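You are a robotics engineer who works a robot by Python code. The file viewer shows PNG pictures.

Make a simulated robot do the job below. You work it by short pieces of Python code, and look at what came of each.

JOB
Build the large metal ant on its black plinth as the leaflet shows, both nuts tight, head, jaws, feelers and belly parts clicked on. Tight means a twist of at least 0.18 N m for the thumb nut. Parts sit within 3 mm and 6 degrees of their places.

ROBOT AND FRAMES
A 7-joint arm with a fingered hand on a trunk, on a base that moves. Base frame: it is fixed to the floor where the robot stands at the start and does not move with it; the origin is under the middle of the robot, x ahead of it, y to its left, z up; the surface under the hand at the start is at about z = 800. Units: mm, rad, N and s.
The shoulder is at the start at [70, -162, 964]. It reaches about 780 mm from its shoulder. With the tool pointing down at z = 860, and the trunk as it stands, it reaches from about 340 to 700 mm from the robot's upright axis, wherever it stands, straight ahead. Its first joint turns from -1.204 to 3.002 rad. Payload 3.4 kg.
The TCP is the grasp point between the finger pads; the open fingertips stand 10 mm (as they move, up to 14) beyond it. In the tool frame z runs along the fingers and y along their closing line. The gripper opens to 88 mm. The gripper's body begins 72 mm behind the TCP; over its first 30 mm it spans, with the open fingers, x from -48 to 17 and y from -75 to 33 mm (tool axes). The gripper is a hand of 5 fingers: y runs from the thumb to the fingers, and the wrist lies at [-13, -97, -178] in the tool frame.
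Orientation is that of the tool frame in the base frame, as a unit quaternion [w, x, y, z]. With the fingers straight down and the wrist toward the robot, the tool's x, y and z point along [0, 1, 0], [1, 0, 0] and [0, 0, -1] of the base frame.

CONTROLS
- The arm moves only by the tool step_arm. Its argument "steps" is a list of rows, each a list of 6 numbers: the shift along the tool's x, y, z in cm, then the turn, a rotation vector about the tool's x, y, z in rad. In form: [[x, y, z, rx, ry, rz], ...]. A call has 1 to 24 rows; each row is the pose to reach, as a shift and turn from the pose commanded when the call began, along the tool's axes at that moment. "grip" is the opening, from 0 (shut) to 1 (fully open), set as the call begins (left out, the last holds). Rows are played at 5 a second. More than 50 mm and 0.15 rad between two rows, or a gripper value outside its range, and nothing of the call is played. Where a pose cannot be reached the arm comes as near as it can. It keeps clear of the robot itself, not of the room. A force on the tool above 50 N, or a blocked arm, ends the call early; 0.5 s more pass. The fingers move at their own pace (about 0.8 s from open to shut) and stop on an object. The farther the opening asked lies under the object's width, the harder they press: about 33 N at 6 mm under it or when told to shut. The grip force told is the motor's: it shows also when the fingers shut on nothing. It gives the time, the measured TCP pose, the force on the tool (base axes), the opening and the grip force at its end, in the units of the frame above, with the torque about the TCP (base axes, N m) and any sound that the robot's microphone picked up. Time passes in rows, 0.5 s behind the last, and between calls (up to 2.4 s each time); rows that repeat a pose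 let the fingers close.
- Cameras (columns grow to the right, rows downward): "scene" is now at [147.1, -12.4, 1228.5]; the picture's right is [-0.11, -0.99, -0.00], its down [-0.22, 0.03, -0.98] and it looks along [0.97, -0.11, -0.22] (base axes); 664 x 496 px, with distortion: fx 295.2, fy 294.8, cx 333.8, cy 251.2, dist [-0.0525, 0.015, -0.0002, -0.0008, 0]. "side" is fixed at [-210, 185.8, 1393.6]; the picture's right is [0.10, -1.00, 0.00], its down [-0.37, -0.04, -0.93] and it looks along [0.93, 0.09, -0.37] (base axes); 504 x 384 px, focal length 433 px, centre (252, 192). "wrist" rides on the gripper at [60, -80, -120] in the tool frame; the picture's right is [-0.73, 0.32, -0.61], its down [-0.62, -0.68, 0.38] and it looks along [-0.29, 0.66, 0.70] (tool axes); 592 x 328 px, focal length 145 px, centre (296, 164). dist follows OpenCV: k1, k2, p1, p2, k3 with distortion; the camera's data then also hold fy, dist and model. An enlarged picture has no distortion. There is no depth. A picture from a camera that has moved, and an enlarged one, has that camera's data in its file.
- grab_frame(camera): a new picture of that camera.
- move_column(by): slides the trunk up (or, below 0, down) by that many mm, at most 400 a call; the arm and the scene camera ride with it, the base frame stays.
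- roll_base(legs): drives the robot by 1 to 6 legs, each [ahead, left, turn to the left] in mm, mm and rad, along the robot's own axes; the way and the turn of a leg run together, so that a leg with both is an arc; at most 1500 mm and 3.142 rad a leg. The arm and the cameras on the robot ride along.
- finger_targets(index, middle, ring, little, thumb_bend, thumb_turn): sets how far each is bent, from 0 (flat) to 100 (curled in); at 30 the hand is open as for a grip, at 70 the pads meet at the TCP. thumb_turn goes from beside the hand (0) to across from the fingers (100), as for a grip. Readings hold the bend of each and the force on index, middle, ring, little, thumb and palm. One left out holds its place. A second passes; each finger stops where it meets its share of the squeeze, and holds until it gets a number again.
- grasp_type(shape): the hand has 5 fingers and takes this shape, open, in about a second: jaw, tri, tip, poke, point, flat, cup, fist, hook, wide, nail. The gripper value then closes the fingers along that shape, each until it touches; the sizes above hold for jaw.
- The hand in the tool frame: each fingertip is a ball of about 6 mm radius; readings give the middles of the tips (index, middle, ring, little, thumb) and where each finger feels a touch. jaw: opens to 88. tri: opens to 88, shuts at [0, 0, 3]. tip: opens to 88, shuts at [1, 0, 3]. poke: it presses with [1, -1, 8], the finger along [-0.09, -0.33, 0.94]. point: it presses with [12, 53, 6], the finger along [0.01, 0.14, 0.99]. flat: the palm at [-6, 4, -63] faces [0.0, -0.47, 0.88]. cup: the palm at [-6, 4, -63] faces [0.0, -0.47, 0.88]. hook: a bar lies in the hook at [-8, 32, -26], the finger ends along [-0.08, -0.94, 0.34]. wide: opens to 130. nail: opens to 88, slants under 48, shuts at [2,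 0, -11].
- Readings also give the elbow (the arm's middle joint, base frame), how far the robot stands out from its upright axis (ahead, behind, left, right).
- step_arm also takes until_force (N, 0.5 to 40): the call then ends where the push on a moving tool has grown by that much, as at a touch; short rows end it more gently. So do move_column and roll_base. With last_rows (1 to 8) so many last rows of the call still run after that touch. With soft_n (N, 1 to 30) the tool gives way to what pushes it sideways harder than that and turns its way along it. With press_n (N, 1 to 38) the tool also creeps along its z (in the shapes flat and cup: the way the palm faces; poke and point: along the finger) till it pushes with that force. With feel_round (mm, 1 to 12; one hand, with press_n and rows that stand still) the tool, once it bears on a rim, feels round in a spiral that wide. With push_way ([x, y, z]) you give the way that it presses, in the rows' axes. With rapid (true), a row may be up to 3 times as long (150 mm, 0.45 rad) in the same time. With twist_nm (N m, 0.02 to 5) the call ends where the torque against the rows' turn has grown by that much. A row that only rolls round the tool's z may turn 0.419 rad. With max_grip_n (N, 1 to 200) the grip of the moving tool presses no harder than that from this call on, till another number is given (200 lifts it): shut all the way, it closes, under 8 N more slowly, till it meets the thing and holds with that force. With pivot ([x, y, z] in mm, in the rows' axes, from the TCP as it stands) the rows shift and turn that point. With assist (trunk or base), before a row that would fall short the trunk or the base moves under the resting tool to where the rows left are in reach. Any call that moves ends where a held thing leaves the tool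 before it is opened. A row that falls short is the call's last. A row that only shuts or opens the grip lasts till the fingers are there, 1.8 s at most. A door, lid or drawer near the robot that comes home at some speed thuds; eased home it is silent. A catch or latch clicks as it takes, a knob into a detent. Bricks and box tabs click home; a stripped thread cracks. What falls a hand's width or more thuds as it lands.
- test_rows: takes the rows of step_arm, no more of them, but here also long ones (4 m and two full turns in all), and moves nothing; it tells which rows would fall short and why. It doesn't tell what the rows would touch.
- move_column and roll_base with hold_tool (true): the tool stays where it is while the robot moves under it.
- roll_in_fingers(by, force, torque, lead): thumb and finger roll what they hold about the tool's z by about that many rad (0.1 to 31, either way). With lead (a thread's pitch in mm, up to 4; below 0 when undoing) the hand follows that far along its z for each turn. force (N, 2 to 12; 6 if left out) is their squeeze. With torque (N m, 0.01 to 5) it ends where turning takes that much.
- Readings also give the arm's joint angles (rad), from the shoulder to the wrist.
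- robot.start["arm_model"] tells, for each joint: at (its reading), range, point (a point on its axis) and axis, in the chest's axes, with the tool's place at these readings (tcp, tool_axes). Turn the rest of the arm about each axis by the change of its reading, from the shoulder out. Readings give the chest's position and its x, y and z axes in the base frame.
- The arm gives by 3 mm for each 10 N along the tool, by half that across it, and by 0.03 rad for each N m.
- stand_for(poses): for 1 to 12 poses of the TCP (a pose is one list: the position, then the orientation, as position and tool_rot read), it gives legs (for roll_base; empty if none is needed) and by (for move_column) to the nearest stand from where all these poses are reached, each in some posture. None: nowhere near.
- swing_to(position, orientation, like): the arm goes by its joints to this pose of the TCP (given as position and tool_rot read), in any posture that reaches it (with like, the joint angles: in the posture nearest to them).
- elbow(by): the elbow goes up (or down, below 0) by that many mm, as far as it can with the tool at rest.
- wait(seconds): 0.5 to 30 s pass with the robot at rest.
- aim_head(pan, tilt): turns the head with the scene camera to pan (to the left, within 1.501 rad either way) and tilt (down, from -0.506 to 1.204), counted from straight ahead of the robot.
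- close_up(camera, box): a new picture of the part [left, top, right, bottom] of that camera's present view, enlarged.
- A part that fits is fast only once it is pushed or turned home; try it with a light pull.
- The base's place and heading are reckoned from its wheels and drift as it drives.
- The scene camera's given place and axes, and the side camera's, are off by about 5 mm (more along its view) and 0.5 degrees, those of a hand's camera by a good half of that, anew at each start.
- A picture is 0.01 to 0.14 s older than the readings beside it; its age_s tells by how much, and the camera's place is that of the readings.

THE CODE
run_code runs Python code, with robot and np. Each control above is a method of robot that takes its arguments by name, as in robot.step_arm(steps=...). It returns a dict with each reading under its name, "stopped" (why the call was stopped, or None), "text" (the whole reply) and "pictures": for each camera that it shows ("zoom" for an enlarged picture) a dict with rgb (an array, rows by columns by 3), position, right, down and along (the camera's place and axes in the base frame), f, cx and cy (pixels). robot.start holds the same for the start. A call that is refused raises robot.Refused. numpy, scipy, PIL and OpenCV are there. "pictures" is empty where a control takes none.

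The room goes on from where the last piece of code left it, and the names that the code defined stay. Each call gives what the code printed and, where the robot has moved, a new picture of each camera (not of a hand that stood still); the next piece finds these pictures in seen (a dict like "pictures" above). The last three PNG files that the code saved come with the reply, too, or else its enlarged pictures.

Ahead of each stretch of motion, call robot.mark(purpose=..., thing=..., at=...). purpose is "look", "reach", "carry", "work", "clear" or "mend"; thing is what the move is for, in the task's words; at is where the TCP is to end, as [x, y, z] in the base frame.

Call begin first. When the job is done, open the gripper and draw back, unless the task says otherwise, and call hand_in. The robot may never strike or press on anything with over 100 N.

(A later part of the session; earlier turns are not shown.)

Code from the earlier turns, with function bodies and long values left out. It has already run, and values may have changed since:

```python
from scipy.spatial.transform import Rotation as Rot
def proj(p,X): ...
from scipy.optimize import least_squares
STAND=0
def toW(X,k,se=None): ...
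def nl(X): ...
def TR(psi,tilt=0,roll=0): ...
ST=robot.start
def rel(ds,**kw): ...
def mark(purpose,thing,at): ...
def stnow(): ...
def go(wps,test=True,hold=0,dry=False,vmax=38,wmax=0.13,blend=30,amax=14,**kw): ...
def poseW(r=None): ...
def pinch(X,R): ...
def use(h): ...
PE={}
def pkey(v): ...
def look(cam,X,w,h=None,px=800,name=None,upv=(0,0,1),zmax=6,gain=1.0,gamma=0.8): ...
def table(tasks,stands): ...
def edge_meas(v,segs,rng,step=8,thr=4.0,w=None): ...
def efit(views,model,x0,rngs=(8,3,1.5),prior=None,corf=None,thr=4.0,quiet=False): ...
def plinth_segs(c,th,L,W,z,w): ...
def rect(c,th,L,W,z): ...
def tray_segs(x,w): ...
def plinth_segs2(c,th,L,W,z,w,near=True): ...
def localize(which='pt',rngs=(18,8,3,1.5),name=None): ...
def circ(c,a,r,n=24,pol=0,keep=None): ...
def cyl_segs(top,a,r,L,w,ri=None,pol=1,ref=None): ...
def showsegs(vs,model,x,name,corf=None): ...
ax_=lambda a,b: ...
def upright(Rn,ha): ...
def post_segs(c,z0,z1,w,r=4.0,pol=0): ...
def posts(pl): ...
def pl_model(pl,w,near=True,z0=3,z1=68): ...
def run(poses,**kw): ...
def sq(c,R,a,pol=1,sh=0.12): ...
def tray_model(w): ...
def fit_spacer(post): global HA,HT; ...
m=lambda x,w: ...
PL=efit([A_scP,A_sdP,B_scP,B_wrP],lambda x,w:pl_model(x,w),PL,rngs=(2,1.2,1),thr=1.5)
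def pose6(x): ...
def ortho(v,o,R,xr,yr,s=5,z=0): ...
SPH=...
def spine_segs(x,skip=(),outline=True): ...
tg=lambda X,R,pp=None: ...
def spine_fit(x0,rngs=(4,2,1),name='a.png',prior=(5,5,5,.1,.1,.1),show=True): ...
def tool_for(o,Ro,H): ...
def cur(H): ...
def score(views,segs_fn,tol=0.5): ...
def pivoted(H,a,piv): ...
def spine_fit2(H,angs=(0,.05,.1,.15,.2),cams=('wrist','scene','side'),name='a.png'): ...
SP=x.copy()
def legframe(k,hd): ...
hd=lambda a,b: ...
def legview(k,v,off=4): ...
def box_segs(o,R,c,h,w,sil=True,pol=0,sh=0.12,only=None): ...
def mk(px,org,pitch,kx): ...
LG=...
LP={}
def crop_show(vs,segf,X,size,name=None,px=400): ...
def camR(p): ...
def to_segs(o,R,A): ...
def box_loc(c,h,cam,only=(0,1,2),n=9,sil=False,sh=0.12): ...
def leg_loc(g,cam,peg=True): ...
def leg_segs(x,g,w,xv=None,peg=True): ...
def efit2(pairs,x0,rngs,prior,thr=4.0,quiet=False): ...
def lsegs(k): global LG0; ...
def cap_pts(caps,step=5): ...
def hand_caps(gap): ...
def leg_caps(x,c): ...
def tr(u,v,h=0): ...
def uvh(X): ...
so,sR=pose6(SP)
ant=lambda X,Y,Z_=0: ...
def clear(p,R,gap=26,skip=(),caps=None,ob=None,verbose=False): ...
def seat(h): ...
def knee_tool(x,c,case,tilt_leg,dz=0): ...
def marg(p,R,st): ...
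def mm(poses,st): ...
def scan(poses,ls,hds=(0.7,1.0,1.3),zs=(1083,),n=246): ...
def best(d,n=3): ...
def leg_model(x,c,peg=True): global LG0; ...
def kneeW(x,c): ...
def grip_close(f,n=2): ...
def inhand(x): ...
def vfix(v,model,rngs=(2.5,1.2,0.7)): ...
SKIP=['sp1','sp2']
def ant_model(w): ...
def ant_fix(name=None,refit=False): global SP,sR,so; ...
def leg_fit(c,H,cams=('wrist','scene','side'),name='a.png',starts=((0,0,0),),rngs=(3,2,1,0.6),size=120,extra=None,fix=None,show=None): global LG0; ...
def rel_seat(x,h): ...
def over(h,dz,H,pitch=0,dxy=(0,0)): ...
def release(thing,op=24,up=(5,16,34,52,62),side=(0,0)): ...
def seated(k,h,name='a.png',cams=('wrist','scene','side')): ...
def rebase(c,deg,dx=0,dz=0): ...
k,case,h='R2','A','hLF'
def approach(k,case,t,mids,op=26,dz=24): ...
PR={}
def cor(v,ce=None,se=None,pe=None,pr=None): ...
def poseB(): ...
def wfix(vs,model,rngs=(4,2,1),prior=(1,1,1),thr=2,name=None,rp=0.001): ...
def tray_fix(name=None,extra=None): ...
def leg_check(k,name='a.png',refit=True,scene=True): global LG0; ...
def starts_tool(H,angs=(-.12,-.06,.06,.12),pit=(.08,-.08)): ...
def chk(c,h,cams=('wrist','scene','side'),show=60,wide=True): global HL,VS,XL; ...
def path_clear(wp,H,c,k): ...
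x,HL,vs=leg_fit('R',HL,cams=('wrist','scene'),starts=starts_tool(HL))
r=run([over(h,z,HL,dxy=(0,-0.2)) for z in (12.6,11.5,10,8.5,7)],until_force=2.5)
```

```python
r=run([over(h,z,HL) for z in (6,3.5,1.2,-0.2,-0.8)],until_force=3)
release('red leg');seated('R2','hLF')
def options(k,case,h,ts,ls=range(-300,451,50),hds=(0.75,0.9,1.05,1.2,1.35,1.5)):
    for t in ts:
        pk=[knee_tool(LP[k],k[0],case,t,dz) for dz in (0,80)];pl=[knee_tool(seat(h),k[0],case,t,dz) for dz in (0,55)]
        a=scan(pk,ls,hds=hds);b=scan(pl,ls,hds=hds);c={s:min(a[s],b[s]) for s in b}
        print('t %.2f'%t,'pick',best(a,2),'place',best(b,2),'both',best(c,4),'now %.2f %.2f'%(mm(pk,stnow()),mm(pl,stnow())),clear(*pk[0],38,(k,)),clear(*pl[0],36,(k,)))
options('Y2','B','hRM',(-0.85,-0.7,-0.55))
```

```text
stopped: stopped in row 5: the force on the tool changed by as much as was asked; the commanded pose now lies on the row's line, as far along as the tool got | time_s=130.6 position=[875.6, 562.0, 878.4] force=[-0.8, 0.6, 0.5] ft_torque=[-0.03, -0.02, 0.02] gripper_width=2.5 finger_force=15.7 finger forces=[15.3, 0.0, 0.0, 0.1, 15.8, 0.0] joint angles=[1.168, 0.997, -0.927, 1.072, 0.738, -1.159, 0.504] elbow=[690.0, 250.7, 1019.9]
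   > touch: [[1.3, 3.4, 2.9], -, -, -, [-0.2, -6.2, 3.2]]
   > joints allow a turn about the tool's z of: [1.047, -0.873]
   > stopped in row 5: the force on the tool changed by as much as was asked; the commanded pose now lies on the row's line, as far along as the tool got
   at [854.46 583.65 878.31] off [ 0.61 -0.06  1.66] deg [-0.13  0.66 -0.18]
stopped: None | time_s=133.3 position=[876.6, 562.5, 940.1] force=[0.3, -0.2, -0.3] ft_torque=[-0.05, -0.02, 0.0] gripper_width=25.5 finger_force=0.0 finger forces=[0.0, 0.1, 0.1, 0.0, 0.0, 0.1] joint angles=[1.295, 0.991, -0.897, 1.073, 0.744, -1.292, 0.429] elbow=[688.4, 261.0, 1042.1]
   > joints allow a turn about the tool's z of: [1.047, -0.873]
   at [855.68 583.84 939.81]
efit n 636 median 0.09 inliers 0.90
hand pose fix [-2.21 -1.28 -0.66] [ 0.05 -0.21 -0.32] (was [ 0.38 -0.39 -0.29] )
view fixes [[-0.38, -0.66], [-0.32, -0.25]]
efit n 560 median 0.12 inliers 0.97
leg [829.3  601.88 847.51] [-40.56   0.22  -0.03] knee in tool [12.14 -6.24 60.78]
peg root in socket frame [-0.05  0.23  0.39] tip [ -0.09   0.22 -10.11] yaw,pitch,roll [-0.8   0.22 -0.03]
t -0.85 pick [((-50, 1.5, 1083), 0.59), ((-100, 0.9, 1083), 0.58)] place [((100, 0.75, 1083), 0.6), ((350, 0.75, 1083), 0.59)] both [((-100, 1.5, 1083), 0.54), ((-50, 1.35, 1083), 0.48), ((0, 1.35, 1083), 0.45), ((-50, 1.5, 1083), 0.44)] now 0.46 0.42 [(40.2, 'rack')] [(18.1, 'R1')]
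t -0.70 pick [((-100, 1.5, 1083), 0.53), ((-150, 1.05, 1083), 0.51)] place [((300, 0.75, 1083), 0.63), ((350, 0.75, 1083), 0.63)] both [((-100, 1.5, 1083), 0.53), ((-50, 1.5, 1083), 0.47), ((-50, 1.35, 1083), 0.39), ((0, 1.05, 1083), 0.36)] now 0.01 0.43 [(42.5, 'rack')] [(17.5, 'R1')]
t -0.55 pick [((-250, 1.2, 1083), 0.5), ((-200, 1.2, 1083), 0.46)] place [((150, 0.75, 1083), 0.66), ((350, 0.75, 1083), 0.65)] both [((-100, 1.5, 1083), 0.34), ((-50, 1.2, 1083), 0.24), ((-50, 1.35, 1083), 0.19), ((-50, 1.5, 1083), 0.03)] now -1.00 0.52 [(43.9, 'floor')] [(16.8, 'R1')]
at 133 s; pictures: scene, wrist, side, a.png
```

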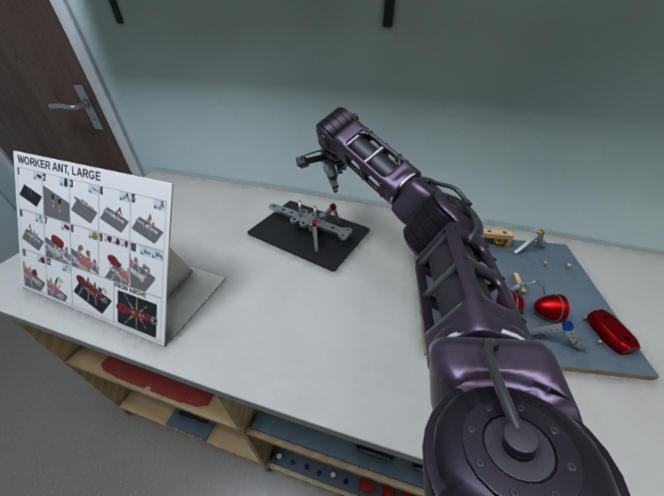

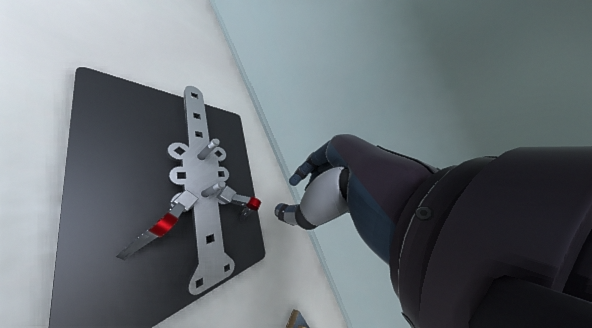

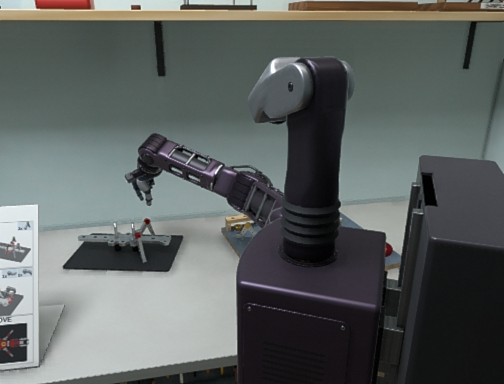

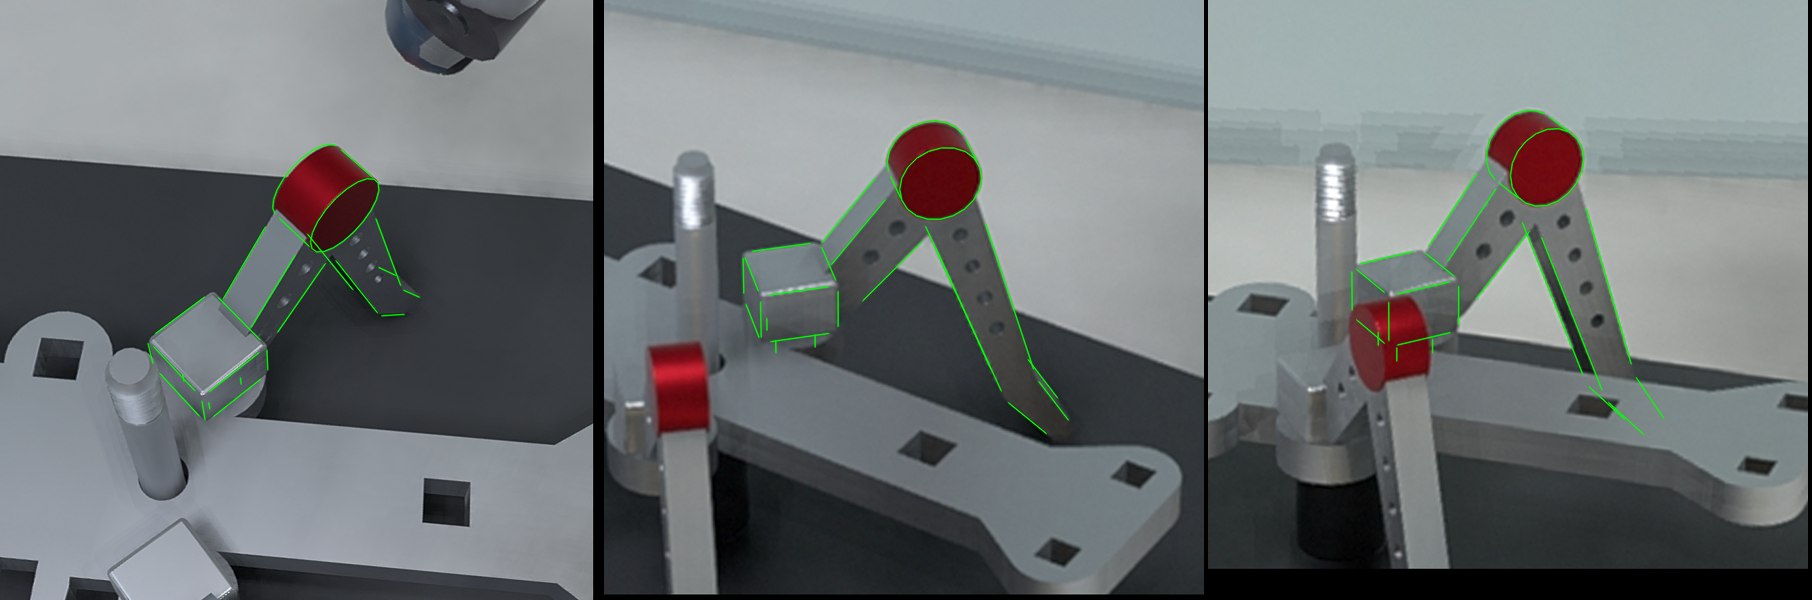

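```python
def ant_fix(name=None,extra=None):
    global SP,so,sR
    v=look('wrist',so,330,260,px=1300,gamma=0.7);kk=pkey(v);poseB()
    x0=np.concatenate([PE[kk],PR.get(kk,np.zeros(3)),SP[[0,1,3]]]);sp=lambda x:np.array([x[6],x[7],SP[2],x[8],0,0])
    def model(x,w): return spine_segs(sp(x),skip=SKIP)+post_segs(posts(PL)[0],PZ[0],PZ[1],w)+post_segs(posts(PL)[1],PZ[0],PZ[1],w)+plinth_segs2(PL[:2],*PL[2:],w,False)
    x=efit([v],model,x0,rngs=(3,1.5,0.8),prior=[1,1,1]+[.001]*3+[.1,.1,.002],corf=lambda v,x:cor(v,None,None,{kk:x[:3]},{kk:x[3:6]}),thr=2)
    PE[kk]=x[:3];PR[kk]=x[3:6];print('hand fix',x[:3],np.degrees(x[3:6]),'spine moved',x[6:8]-x0[6:8],'%.2f'%np.degrees(x[8]-x0[8]));SP=sp(x);so,sR=pose6(SP)
    if name: showsegs([v],model,x,name)
    return v
PZ=(851,876);SKIP=['sp1','sp2','hRF','hLF']
ant_fix();print(SP)
k,case,h,t='Y2','B','hRM',-0.85
approach(k,case,t,[(np.array([930,360,960.]),TR(0.9,-0.35))])
Tg=knee_tool(LP[k],k[0],case,t,0.5)
r=run([(Tg[0]+[0,0,z],Tg[1]) for z in (20,14,9,5,2,0)],until_force=2.5);leg_check(k)
```

```text
efit n 629 median 0.05 inliers 0.99
hand fix [-1.64 -0.86 -0.52] [ 0.04 -0.18  0.1 ] spine moved [0.23 0.11] 0.44
[806.16 630.9  847.12  -1.52   0.     0.  ]
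clearance [(47.6, 'R2')]
stopped: None | time_s=137.8 position=[1064.0, 85.3, 895.8] force=[-0.9, 0.4, 0.4] ft_torque=[0.02, -0.01, -0.04] gripper_width=26.9 finger_force=0.1 finger forces=[0.1, 0.0, 0.0, 0.1, 0.0, 0.0] joint angles=[1.295, 1.841, -1.574, 0.82, 1.843, -0.634, -0.791] elbow=[686.6, 14.4, 1091.7]
   > joints allow a turn about the tool's z of: [0.0, -0.175]
   at [1058.06  112.11  895.47] off [ 0.37 -0.22 -0.1 ] deg [-0.16  0.03 -0.12]
efit n 107 median 0.26 inliers 0.72
hand pose fix [-0.04 -1.99  0.73] [ 0.42 -1.39 -0.62] (was [ 0.73 -0.93 -0.33] )
efit n 355 median 0.10 inliers 0.92
leg moved [-1.04 -0.86  0.09] [-0.03  0.59 -1.12]
knee in tool [13.94 -1.51 25.1 ] leg y in tool [-0.01 -1.    0.  ] tips [[-0.6, 19.1, 3.1], [-0.7, -20.1, 1.7]]
stopped: None | time_s=139.5 position=[1062.5, 84.8, 871.3] force=[0.5, -0.3, 0.6] ft_torque=[0.04, -0.01, -0.03] gripper_width=26.9 finger_force=0.0 finger forces=[0.0, 0.1, 0.0, 0.0, 0.0, 0.0] joint angles=[1.354, 1.827, -1.719, 0.813, 1.939, -0.565, -0.838] elbow=[689.5, 12.9, 1083.7]
   > joints allow a turn about the tool's z of: [0.0, -0.175]
   at [1056.3   112.9   871.12] off [-0.3   1.45 -0.06] deg [-0.19  1.47  0.83]
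efit n 76 median 0.03 inliers 0.97
hand pose fix [ 1.65 -0.11 -0.49] [ 0.02 -0.03 -0.02] (was [ 0.5   0.41 -0.18] )
efit n 351 median 0.10 inliers 0.95
leg moved [0.45 0.54 0.44] [ 0.07 -0.73  1.1 ]
knee in tool [ 0.38 -1.55  2.72] leg y in tool [ 0.01 -1.   -0.  ] tips [[-0.6, 19.1, 3.1], [-0.7, -20.1, 1.7]]
at 139 s; pictures: scene, wrist, side, a.png
```

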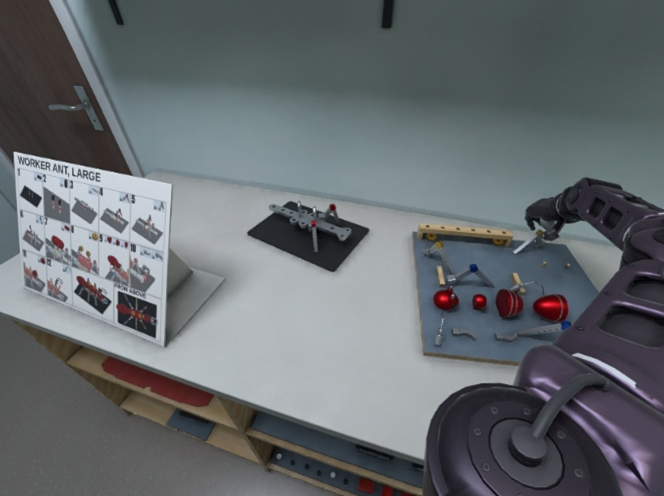

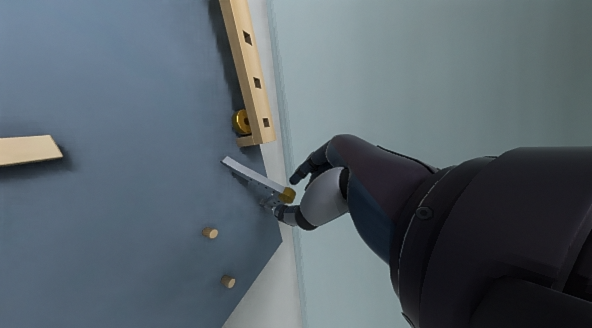

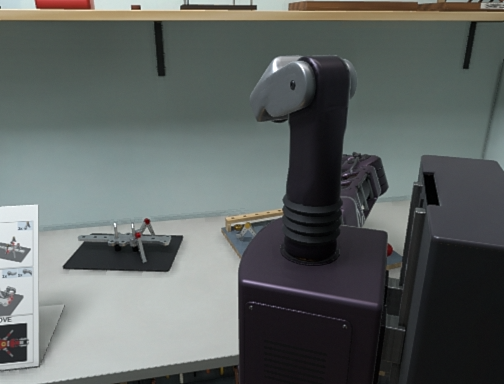

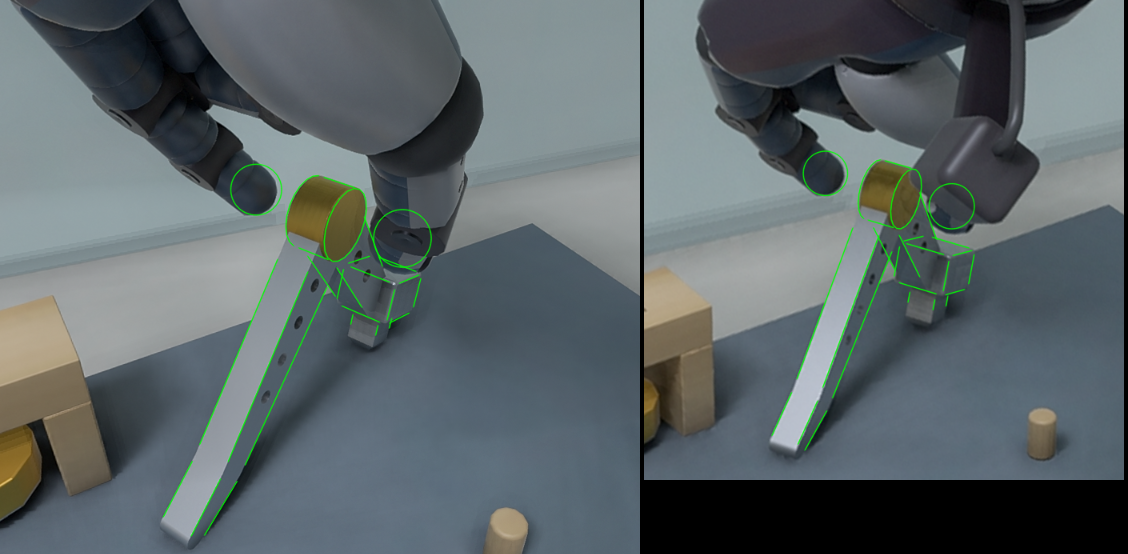

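```python
def rob(e,s): return np.sign(e)*s*np.sqrt(np.log1p((e/s)**2))
def efit(views,model,x0,rngs=(8,3,1.5),prior=None,corf=None,thr=4.0,quiet=False):
    x=np.array(x0,float);x0=x.copy();own=corf is None;corf=corf or (lambda v,x:cor(v))
    for rg in rngs:
        ms=[]
        for v in views:
            w=corf(v,x);sg=model(x,w);sc_=v['f']/np.linalg.norm(np.mean([s[0] for s in sg],0)-w['position'])
            m=edge_meas(v,sg,max(2,rg*sc_),thr=thr,w=w)
            if m: ms.append((v,np.array([a[0] for a in m]),np.array([a[1] for a in m]),np.array([a[2] for a in m]),np.array([a[3] for a in m]),sc_,w))
        def res(x,s=None):
            out=[]
            for v,si,t,uv,nr,sc_,w0 in ms:
                w=w0 if own else corf(v,x);sg=model(x,w0);A=np.array([s_[0] for s_ in sg])[si];B=np.array([s_[1] for s_ in sg])[si]
                out.append(((proj(w,A*(1-t[:,None])+B*t[:,None])-uv)*nr).sum(1)/sc_)
            e=np.concatenate(out)
            if s is None: return e
            return rob(e,s) if prior is None else np.concatenate([rob(e,s),(x-x0)/np.array(prior)*0.2])
        for s in (rg/3,max(0.15,rg/10)): x=least_squares(res,x,args=(s,),x_scale='jac',max_nfev=15).x
    e=res(x)
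    if not quiet: print('efit n',len(e),'median %.2f'%np.median(np.abs(e)),'inliers %.2f'%(np.abs(e)<0.5).mean(),end=' | ')
    return x
def efit2(pairs,x0,rngs,prior,thr=4.0,quiet=False):
    x=np.array(x0,float);x0=x.copy()
    for rg in rngs:
        ms=[];xv=x.copy()
        for v,fn in pairs:
            w=cor(v);sg=fn(x,w,xv);sc_=v['f']/np.linalg.norm(np.mean([s[0] for s in sg],0)-w['position']);m=edge_meas(v,sg,max(2,rg*sc_),thr=thr,w=w)
            if m: ms.append((fn,w,np.array([a[0] for a in m]),np.array([a[1] for a in m])[:,None],np.array([a[2] for a in m]),np.array([a[3] for a in m]),sc_))
        def res(x,s=None):
            out=[]
            for fn,w,si,t,uv,nr,sc_ in ms:
                sg=fn(x,w,xv);A=np.array([s_[0] for s_ in sg])[si];B=np.array([s_[1] for s_ in sg])[si];out.append(((proj(w,A*(1-t)+B*t)-uv)*nr).sum(1)/sc_)
            e=np.concatenate(out);return e if s is None else np.concatenate([rob(e,s),(x-x0)/np.array(prior)*0.2])
        x=least_squares(res,x,args=(max(0.2,rg/4),),x_scale=np.array(prior,float),max_nfev=12).x
    e=res(x)
    if not quiet: print('efit n',len(e),'median %.2f'%np.median(np.abs(e)),'inliers %.2f'%(np.abs(e)<0.5).mean(),end=' | ')
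    return x
def brief(r):
    ks=['time_s','force','gripper_width','finger forces','joint angles']
    print('stopped:',(r['stopped'] or 'no')[:40],'|',' '.join('%s=%s'%(k,np.round(r[k],2).tolist()) for k in ks if k in r),'elbow',nl(toW(r['elbow'],STAND)).round())
    known=('time_s','position','tool_rot','force','ft_torque','gripper_width','finger_force','shape','bend','finger forces','fingertips','joint angles','elbow','trunk travel','robot x','stands out','chest','head pan','joints allow','stopped in row')
    for ln in r['text'].split('\n'):
        if not ln.startswith(known): print('   >',ln)
def zrot(H): 
    y=H[1][:,1]*np.sign(H[1][1,1]);print('leg turn in pinch about z %.1f, about x %.1f'%(np.degrees(np.arctan2(-y[0],y[1])),np.degrees(np.arctan2(y[2],y[1]))))
HL=inhand(LP[k]);r=grip_close(10)
mark('carry','yellow leg to the near middle socket',knee_tool(seat(h),'Y',case,t)[0])
r=rel([[0,0,z] for z in (3,12,30,55,78,92,97)])
x,HL,vs=leg_fit('Y',HL,cams=('wrist','scene'),starts=starts_tool(HL));zrot(HL)
T=over(h,22,HL);wp=[(T[0]+[-10,-80,75],T[1]),(T[0]+[0,0,48],T[1]),T];path_clear(wp,HL,'Y',k);go(wp,dry=True)
```

```text
stopped: no | time_s=141.2 force=[-0.1, -0.2, 0.0] gripper_width=5.3 finger forces=[9.2, 0.0, 0.0, 0.0, 8.9, 0.1] joint angles=[1.35, 1.83, -1.72, 0.81, 1.94, -0.56, -0.84] elbow [ 664. -167. 1086.]
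   > mean force: [-0.12, 0.0, 0.22]
   > touch: [[2.4, 4.7, 3.7], -, -, -, [0.4, -4.6, 2.3]]
   at [1056.22  112.91  871.34]
[[3.3, 7.9, 4.3], [-7.7, -2.9, -45.7], [-20.1, -6.7, -49.6], [-30.3, -6.3, -55.3], [0.0, -8.9, 2.1]]
stopped: no | time_s=143.2 force=[-0.1, -0.2, 0.3] gripper_width=5.2 finger forces=[9.3, 0.0, 0.0, 0.0, 9.3, 0.1] joint angles=[1.19, 1.86, -1.19, 0.81, 1.68, -0.86, -0.78] elbow [ 658. -171. 1110.]
   > touch: [[3.1, 4.7, 3.1], -, -, -, [2.2, -4.2, 2.3]]
   at [1055.69  114.26  969.92]
71; 86; 67; 224; 223; 253; 79; efit n 306 median 0.05 inliers 0.91 | leg [1068.02   98.6   924.98] [134.56 -22.4    2.91] knee in tool [ 3.33 -0.42  2.48]
leg turn in pinch about z 5.1, about x 5.6
clearance hand (30.1, 'R1') leg (12.9, 'floor')
20 every row is in reach
at 143 s; pictures: scene, wrist, side, a.png
```

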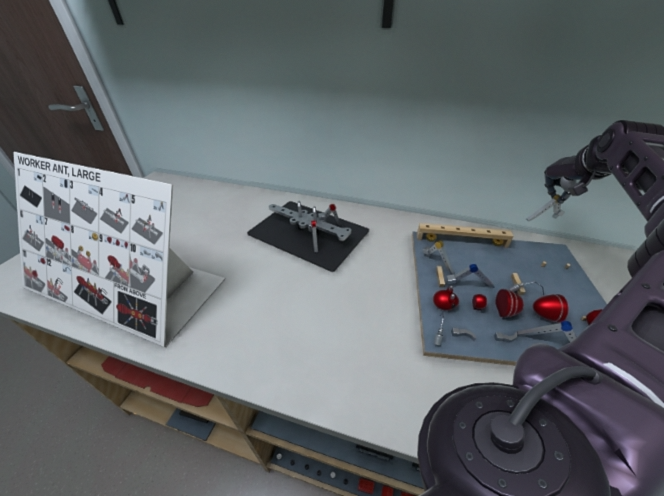

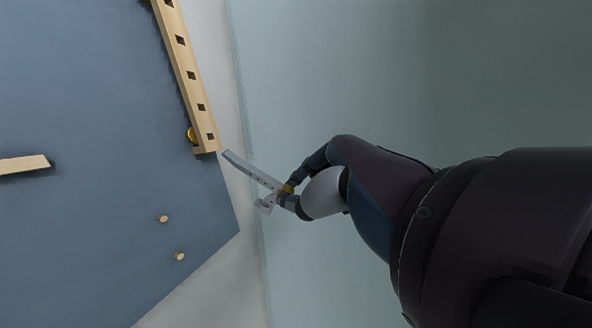

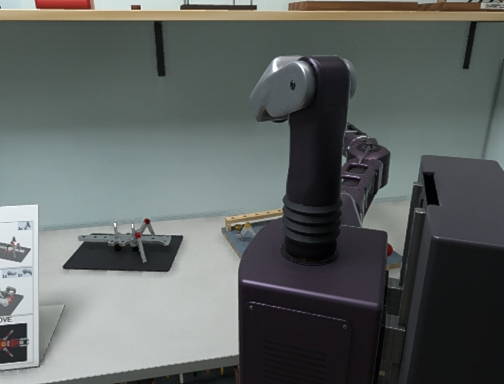

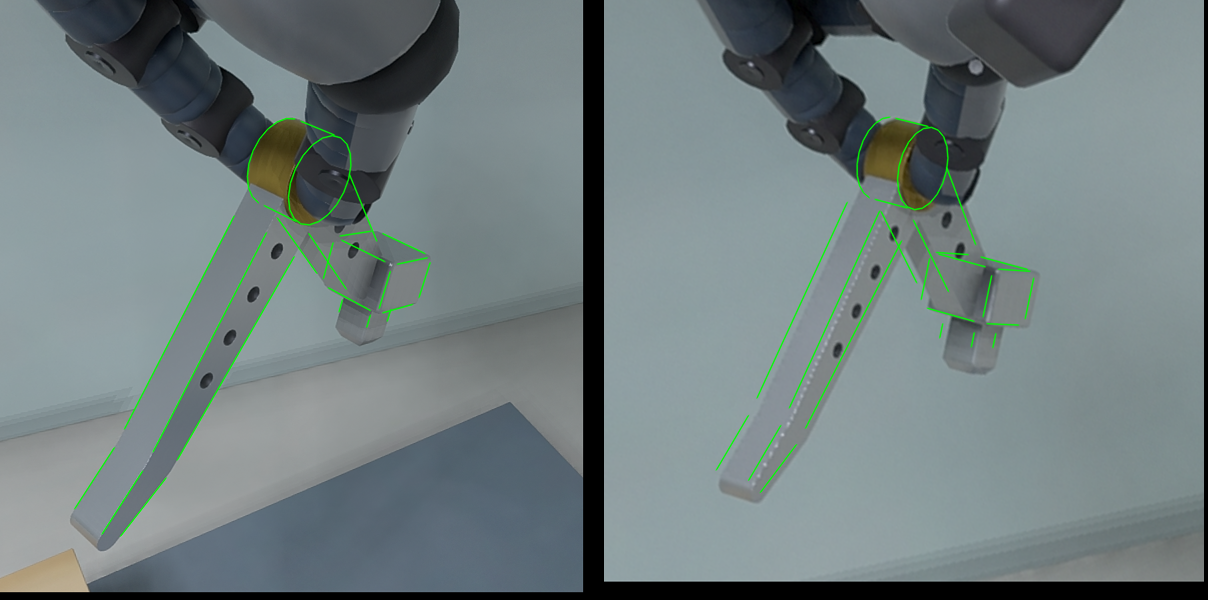

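```python
import inspect
print(k,case,h,t)
print(poseW())
for w in wp: print(np.round(w[0],1))
```

```text
Y2 B hRM -0.85
(array([1055.69,  114.26,  969.92]), array([[-0.7 ,  0.6 ,  0.37],
       [ 0.53,  0.8 , -0.29],
       [-0.47, -0.  , -0.88]]))
[738.7 548.7 978.2]
[748.7 628.7 951.2]
[748.7 628.7 903.2]
at 143 s; pictures: none, as the robot has not moved
```

```python
mark('carry','yellow leg',over(h,0,HL)[0])
r=go(wp,blend=22,vmax=36,amax=11); chk('Y',h,show=70)
```

```text
stopped: no | time_s=148.6 force=[-0.3, 0.8, -0.2] gripper_width=4.2 finger forces=[9.5, 0.0, 0.0, 0.0, 9.6, 0.1] joint angles=[1.06, 1.04, -1.03, 1.61, 0.44, -1.07, -0.03] elbow [ 725.   41. 1005.]
   > touch: [[2.6, 4.9, 2.6], -, -, -, [2.4, -3.7, 2.9]]
   at [749.93 627.05 897.95] off [ 1.26 -1.62 -5.24] deg [-0.02 -0.12 -0.22]
efit n 341 median 0.03 inliers 0.92 | hand fix [0.14 0.35 0.61] [ 0.04 -0.08  0.01] spine moved [ 0.01 -0.11] 0.03
view fixes [[1.05, -0.32], [-0.07, -0.18]]
415; 415; 414; 129; 115; 416; 414; efit n 489 median 0.08 inliers 0.95 | leg [784.88 631.   862.71] [-172.98   -2.34    1.16] knee in tool [ 2.55 -0.28  3.44]
peg root in socket frame [-0.84 -1.22 15.59] tip [-0.43 -0.98  5.1 ] yaw,pitch,roll [ 4.3  -2.34  1.16]
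at 149 s; pictures: scene, wrist, side, a.png
```

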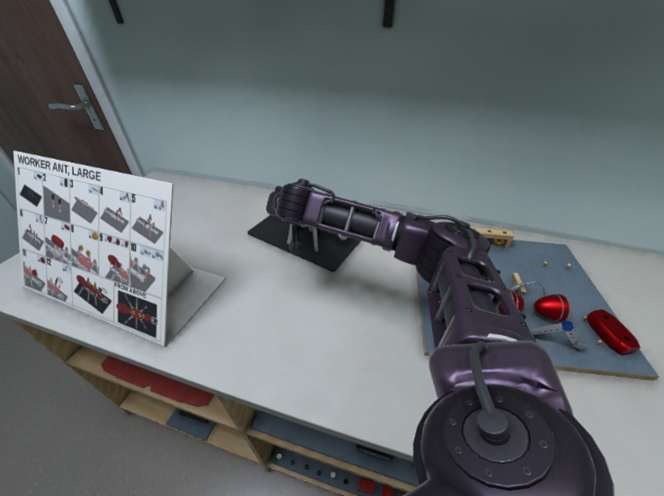

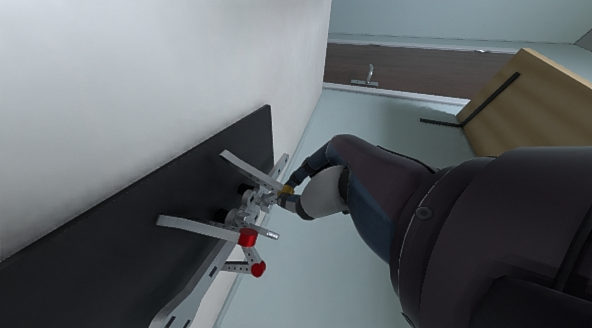

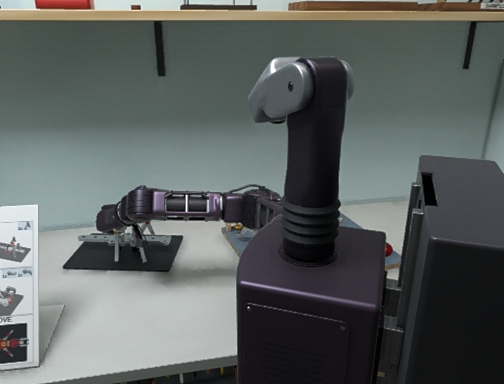

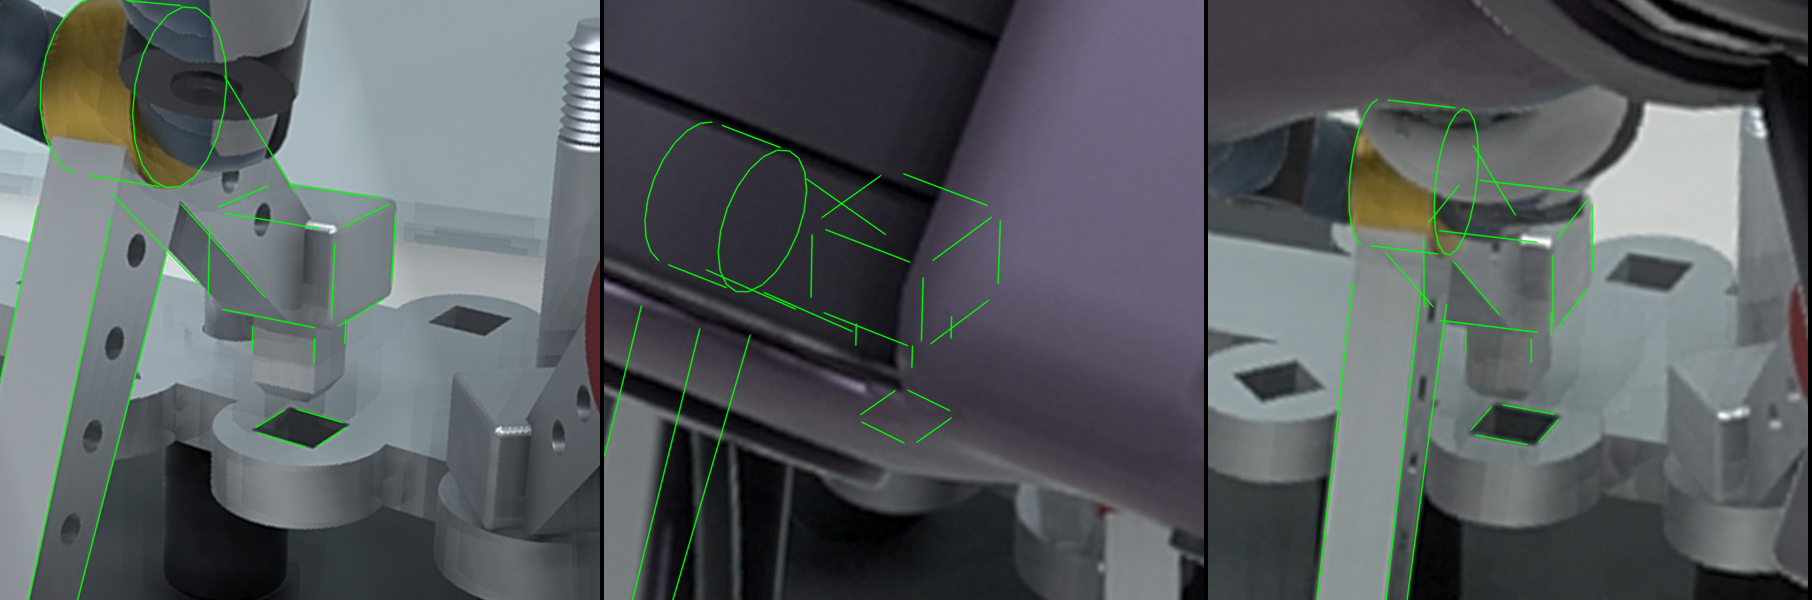

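```python
r=go([over(h,13,HL)],amax=6,vmax=12,wmax=0.05); chk('Y',h,cams=('wrist','side'),show=60,wide=False)
```

```text
stopped: no | time_s=149.6 force=[-0.1, -0.9, -0.8] gripper_width=4.2 finger forces=[9.5, 0.0, 0.0, 0.0, 9.4, 0.0] joint angles=[1.05, 1.0, -1.03, 1.61, 0.33, -1.14, 0.06] elbow [718.  53. 996.]
   > touch: [[5.1, 5.0, 3.7], -, -, -, [1.3, -5.3, 3.3]]
   at [747.78 628.8  894.6 ] off [0.46 0.62 0.45] deg [-0.22  0.29  0.19]
efit n 360 median 0.04 inliers 0.92 | hand fix [0.72 0.02 0.69] [-0.02 -0.07 -0.02] spine moved [-0.02 -0.01] -0.00
view fixes [[-0.07, -0.18]]
89; 94; 86; 90; 94; efit n 162 median 0.26 inliers 0.78 | leg [788.06 631.41 858.82] [-175.     -1.89    4.43] knee in tool [0.92 1.96 7.39]
peg root in socket frame [-4.07 -1.48 11.7 ] tip [-3.75 -0.65  1.24] yaw,pitch,roll [ 2.29 -1.89  4.43]
at 150 s; pictures: scene, wrist, side, a.png
```

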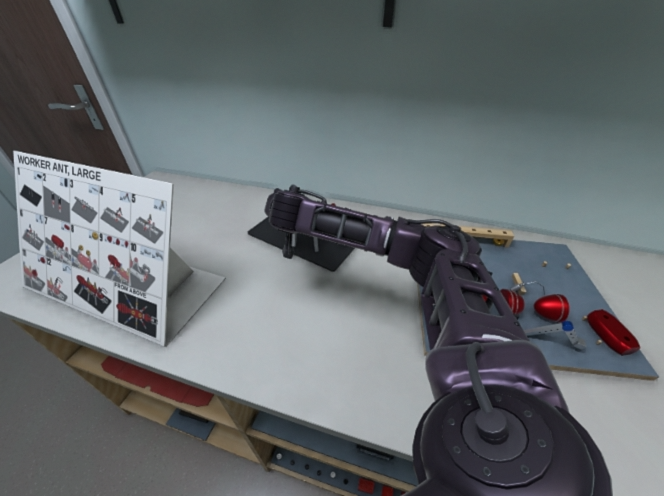

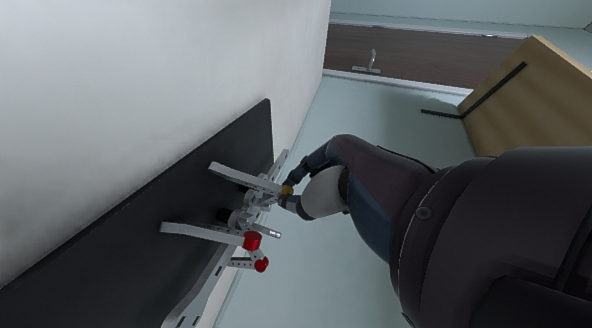

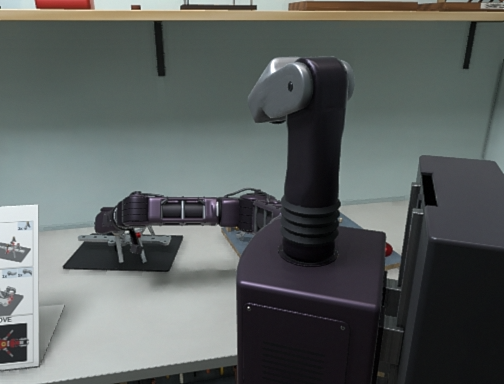

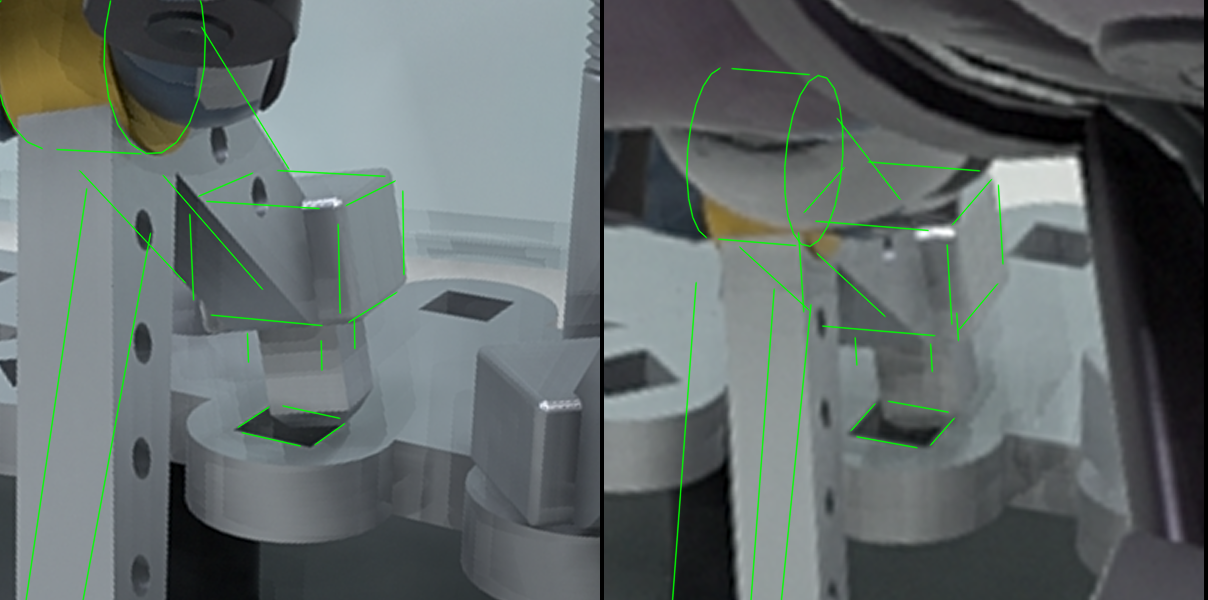

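```python
XL,HL,VS=leg_fit('Y',HL,cams=('wrist','side'),starts=starts_tool(HL,(-0.3,-0.24,-0.18,-0.12,-0.06,0.06,0.12,0.18,0.24,0.3),(0.08,-0.08)),fix=ant_model,extra=lambda w:sq(ant(*SPH[h]),pose6(seat(h))[1],8.55),show=70,rngs=(5,3,2,1,0.6));rel_seat(XL,h)
```

```text
view fixes [[-0.08, -0.19]]
94; 95; 298; 297; 298; 97; 94; 91; 82; 73; 67; 89; 85; efit n 389 median 0.10 inliers 0.84 | leg [785.3  628.94 859.59] [-169.43   -1.64   11.89] knee in tool [3.02 0.25 4.49]
peg root in socket frame [-1.19  0.86 12.46] tip [-1.19  3.04  2.19] yaw,pitch,roll [ 7.86 -1.64 11.89]
at 150 s; pictures: a.png
```

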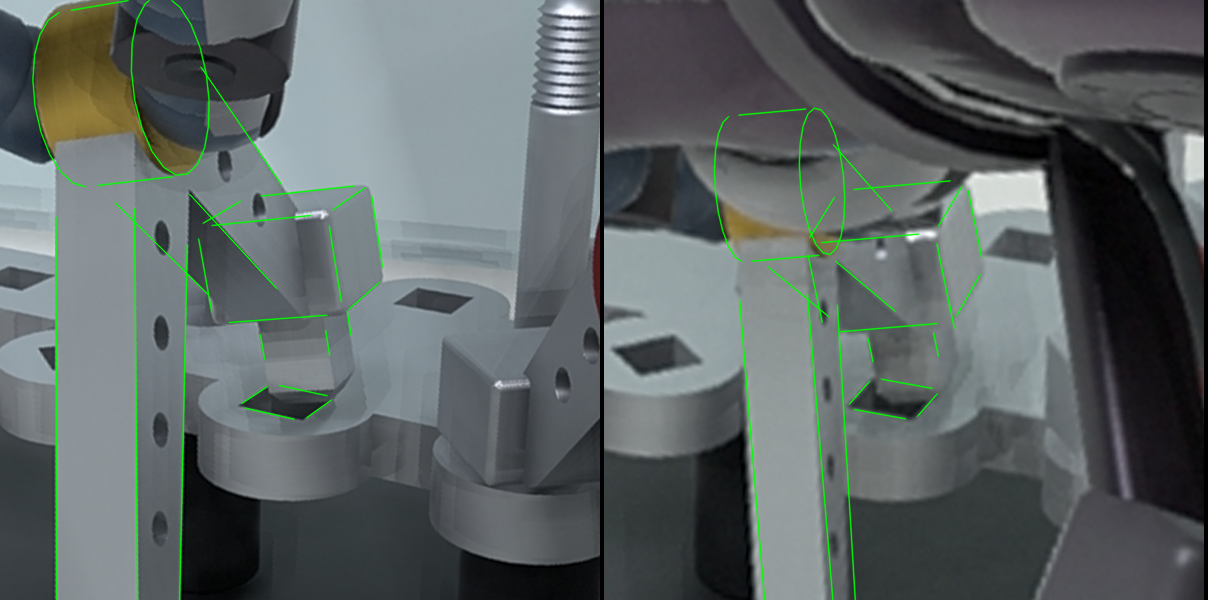

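```python
T=over(h,13.5,HL); print(clear(T[0],T[1],gap=8,skip=(k,)))
r=go([T],amax=6,vmax=12,wmax=0.06); chk('Y',h,cams=('wrist','side'),show=60,wide=True)
```

```text
[(29.3, 'R1')]
stopped: no | time_s=151.3 force=[-0.7, -0.6, -0.2] gripper_width=4.6 finger forces=[9.3, 0.0, 0.0, 0.0, 9.4, 0.0] joint angles=[0.95, 0.97, -0.99, 1.66, 0.06, -1.2, 0.36] elbow [715.  55. 977.]
   > touch: [[2.0, 4.5, 3.1], -, -, -, [2.8, -4.7, 3.2]]
   at [747.38 626.82 894.64] off [ 0.71  0.04 -0.83] deg [ 0.04 -0.2  -0.13]
efit n 352 median 0.04 inliers 0.92 | hand fix [0.88 0.87 0.21] [-0.02 -0.11  0.01] spine moved [-0.03 -0.04] 0.01
view fixes [[-0.14, -0.09]]
79; 82; 73; 85; 78; 83; 78; efit n 135 median 0.24 inliers 0.81 | leg [785.54 628.87 858.99] [-181.53   -1.24   -1.26] knee in tool [2.63 1.22 5.78]
peg root in socket frame [-1.45  0.9  11.87] tip [-1.25  0.65  1.38] yaw,pitch,roll [-4.25 -1.24 -1.26]
at 151 s; pictures: scene, wrist, side, a.png
```

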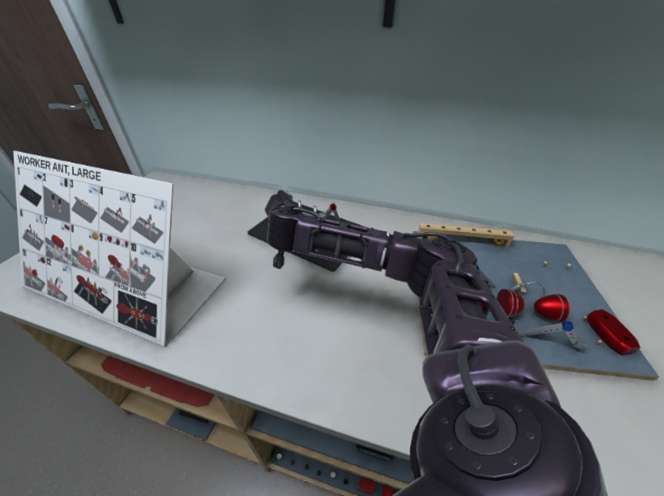

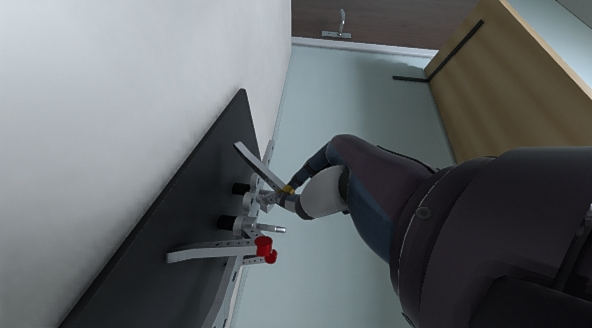

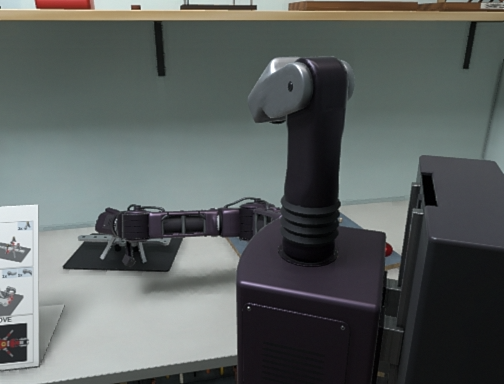

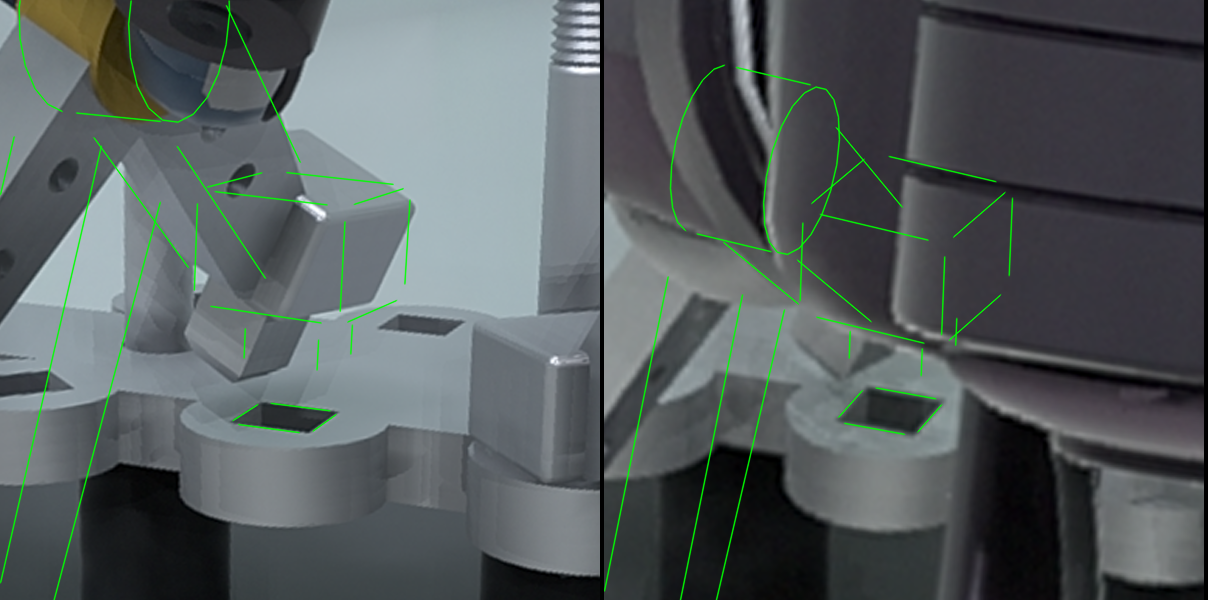

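```python
XL,HL,VS=leg_fit('Y',HL,cams=('wrist',),starts=starts_tool(HL,(0.2,0.3,0.4,0.5,0.6,-0.3,-0.4,-0.5),(0.08,-0.08)),fix=ant_model,extra=lambda w:sq(ant(*SPH[h]),pose6(seat(h))[1],8.55),show=110,rngs=(6,4,3,2,1,0.6));rel_seat(XL,h)
print(HL[0],Rot.from_matrix(HL[1]).as_euler('ZYX',degrees=True), HL[1])
print(LG)
```

```text
view fixes []
60; 79; 237; 237; 237; 64; 63; 84; 59; 48; 56; efit n 258 median 0.04 inliers 0.98 | leg [784.83 631.93 862.  ] [167.48  -2.76 -24.2 ] knee in tool [ 2.33 -0.29  3.36]
peg root in socket frame [-0.89 -2.19 14.88] tip [-1.58 -6.47  5.31] yaw,pitch,roll [-15.25  -2.76 -24.2 ]
[ 5.16 -0.76 49.76] [  18.04   53.09 -177.46] [[ 0.57  0.28 -0.77]
 [ 0.19 -0.96 -0.21]
 [-0.8  -0.03 -0.6 ]]
{'B': array([ 45.74,  29.92,   7.5 ,  12.03,  36.54,  31.99,   9.01,  -0.05,  42.11,  19.51,  54.29,  27.04,  83.42, -22.9 ,  90.16, -33.8 ,  44.55,  20.82,  76.46,
       -25.95,  87.32, -38.33,   7.77,   7.71,  11.36,   8.35]), 'Y': array([ 35.57,  29.93,   8.98,  14.37,  27.1 ,  31.49,  15.11,   4.51,  34.95,  20.36,  44.65,  23.42,  63.49, -21.67,  71.2 , -34.02,  34.97,  17.72,  57.02,
       -25.56,  66.76, -36.39,   7.84,   7.82,  11.33,   8.27]), 'R': array([ 29.14,  29.76,   6.66,  12.72,  18.95,  28.02,  12.91,   3.1 ,  26.61,  16.97,  37.92,  20.91,  50.27, -21.33,  57.83, -33.73,  27.6 ,  16.72,  43.77,
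       -25.62,  53.29, -36.23,   7.78,   7.88,  11.14,   8.27])}
at 151 s; pictures: a.png
```

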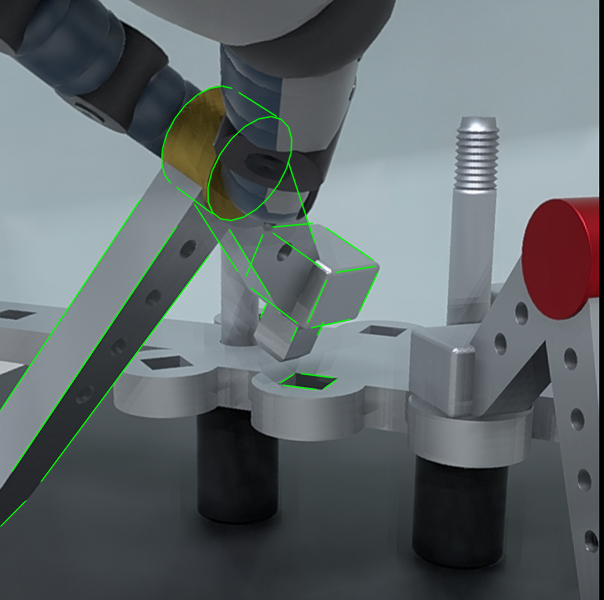

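```python
for kk,v in ST.items():
    if kk not in('pictures','text'): print(kk,v)
p,R=poseW()
v=look('wrist',p+R@[1,0,3],45,45,px=900,name='a.png',gamma=0.6)
```

```text
stopped None
time_s 151.3
position [769.2, 607.6, 894.6]
tool_rot [0.454, 0.079, 0.884, 0.081]
force [-0.7, -0.6, -0.2]
ft_torque [0.02, 0.02, -0.02]
gripper_width 4.6
finger_force 10.1
shape tip
bend [68.0, 100.0, 100.0, 100.0, 68.0, 100.0]
finger forces [9.3, 0.0, 0.0, 0.0, 9.4, 0.0]
fingertips [[0.7, 7.5, 2.8], [-6.6, -1.8, -49.7], [-21.7, -3.8, -55.5], [-30.5, -5.1, -58.6], [4.3, -8.9, 3.7]]
touch [[2.0, 4.5, 3.1], None, None, None, [2.8, -4.7, 3.2]]
joint angles [0.949, 0.972, -0.988, 1.656, 0.063, -1.196, 0.356]
elbow [679.8, 244.4, 977.4]
joints allow a turn about the tool's z of [2.094, -2.094]
trunk travel left (down, up) [-563.0, 377.0]
robot x, y, heading [233.2, 111.6, 1.322]
stands out [637.0, 261.0, 261.0, 479.0]
chest position [232.9, 112.5, 1075.8]
chest axes [[0.2481, 0.9687, -0.0008], [-0.9687, 0.2481, 0.0022], [0.0023, 0.0003, 1.0]]
head pan, tilt [-0.756, 0.716]
at 151 s; pictures: a.png
```

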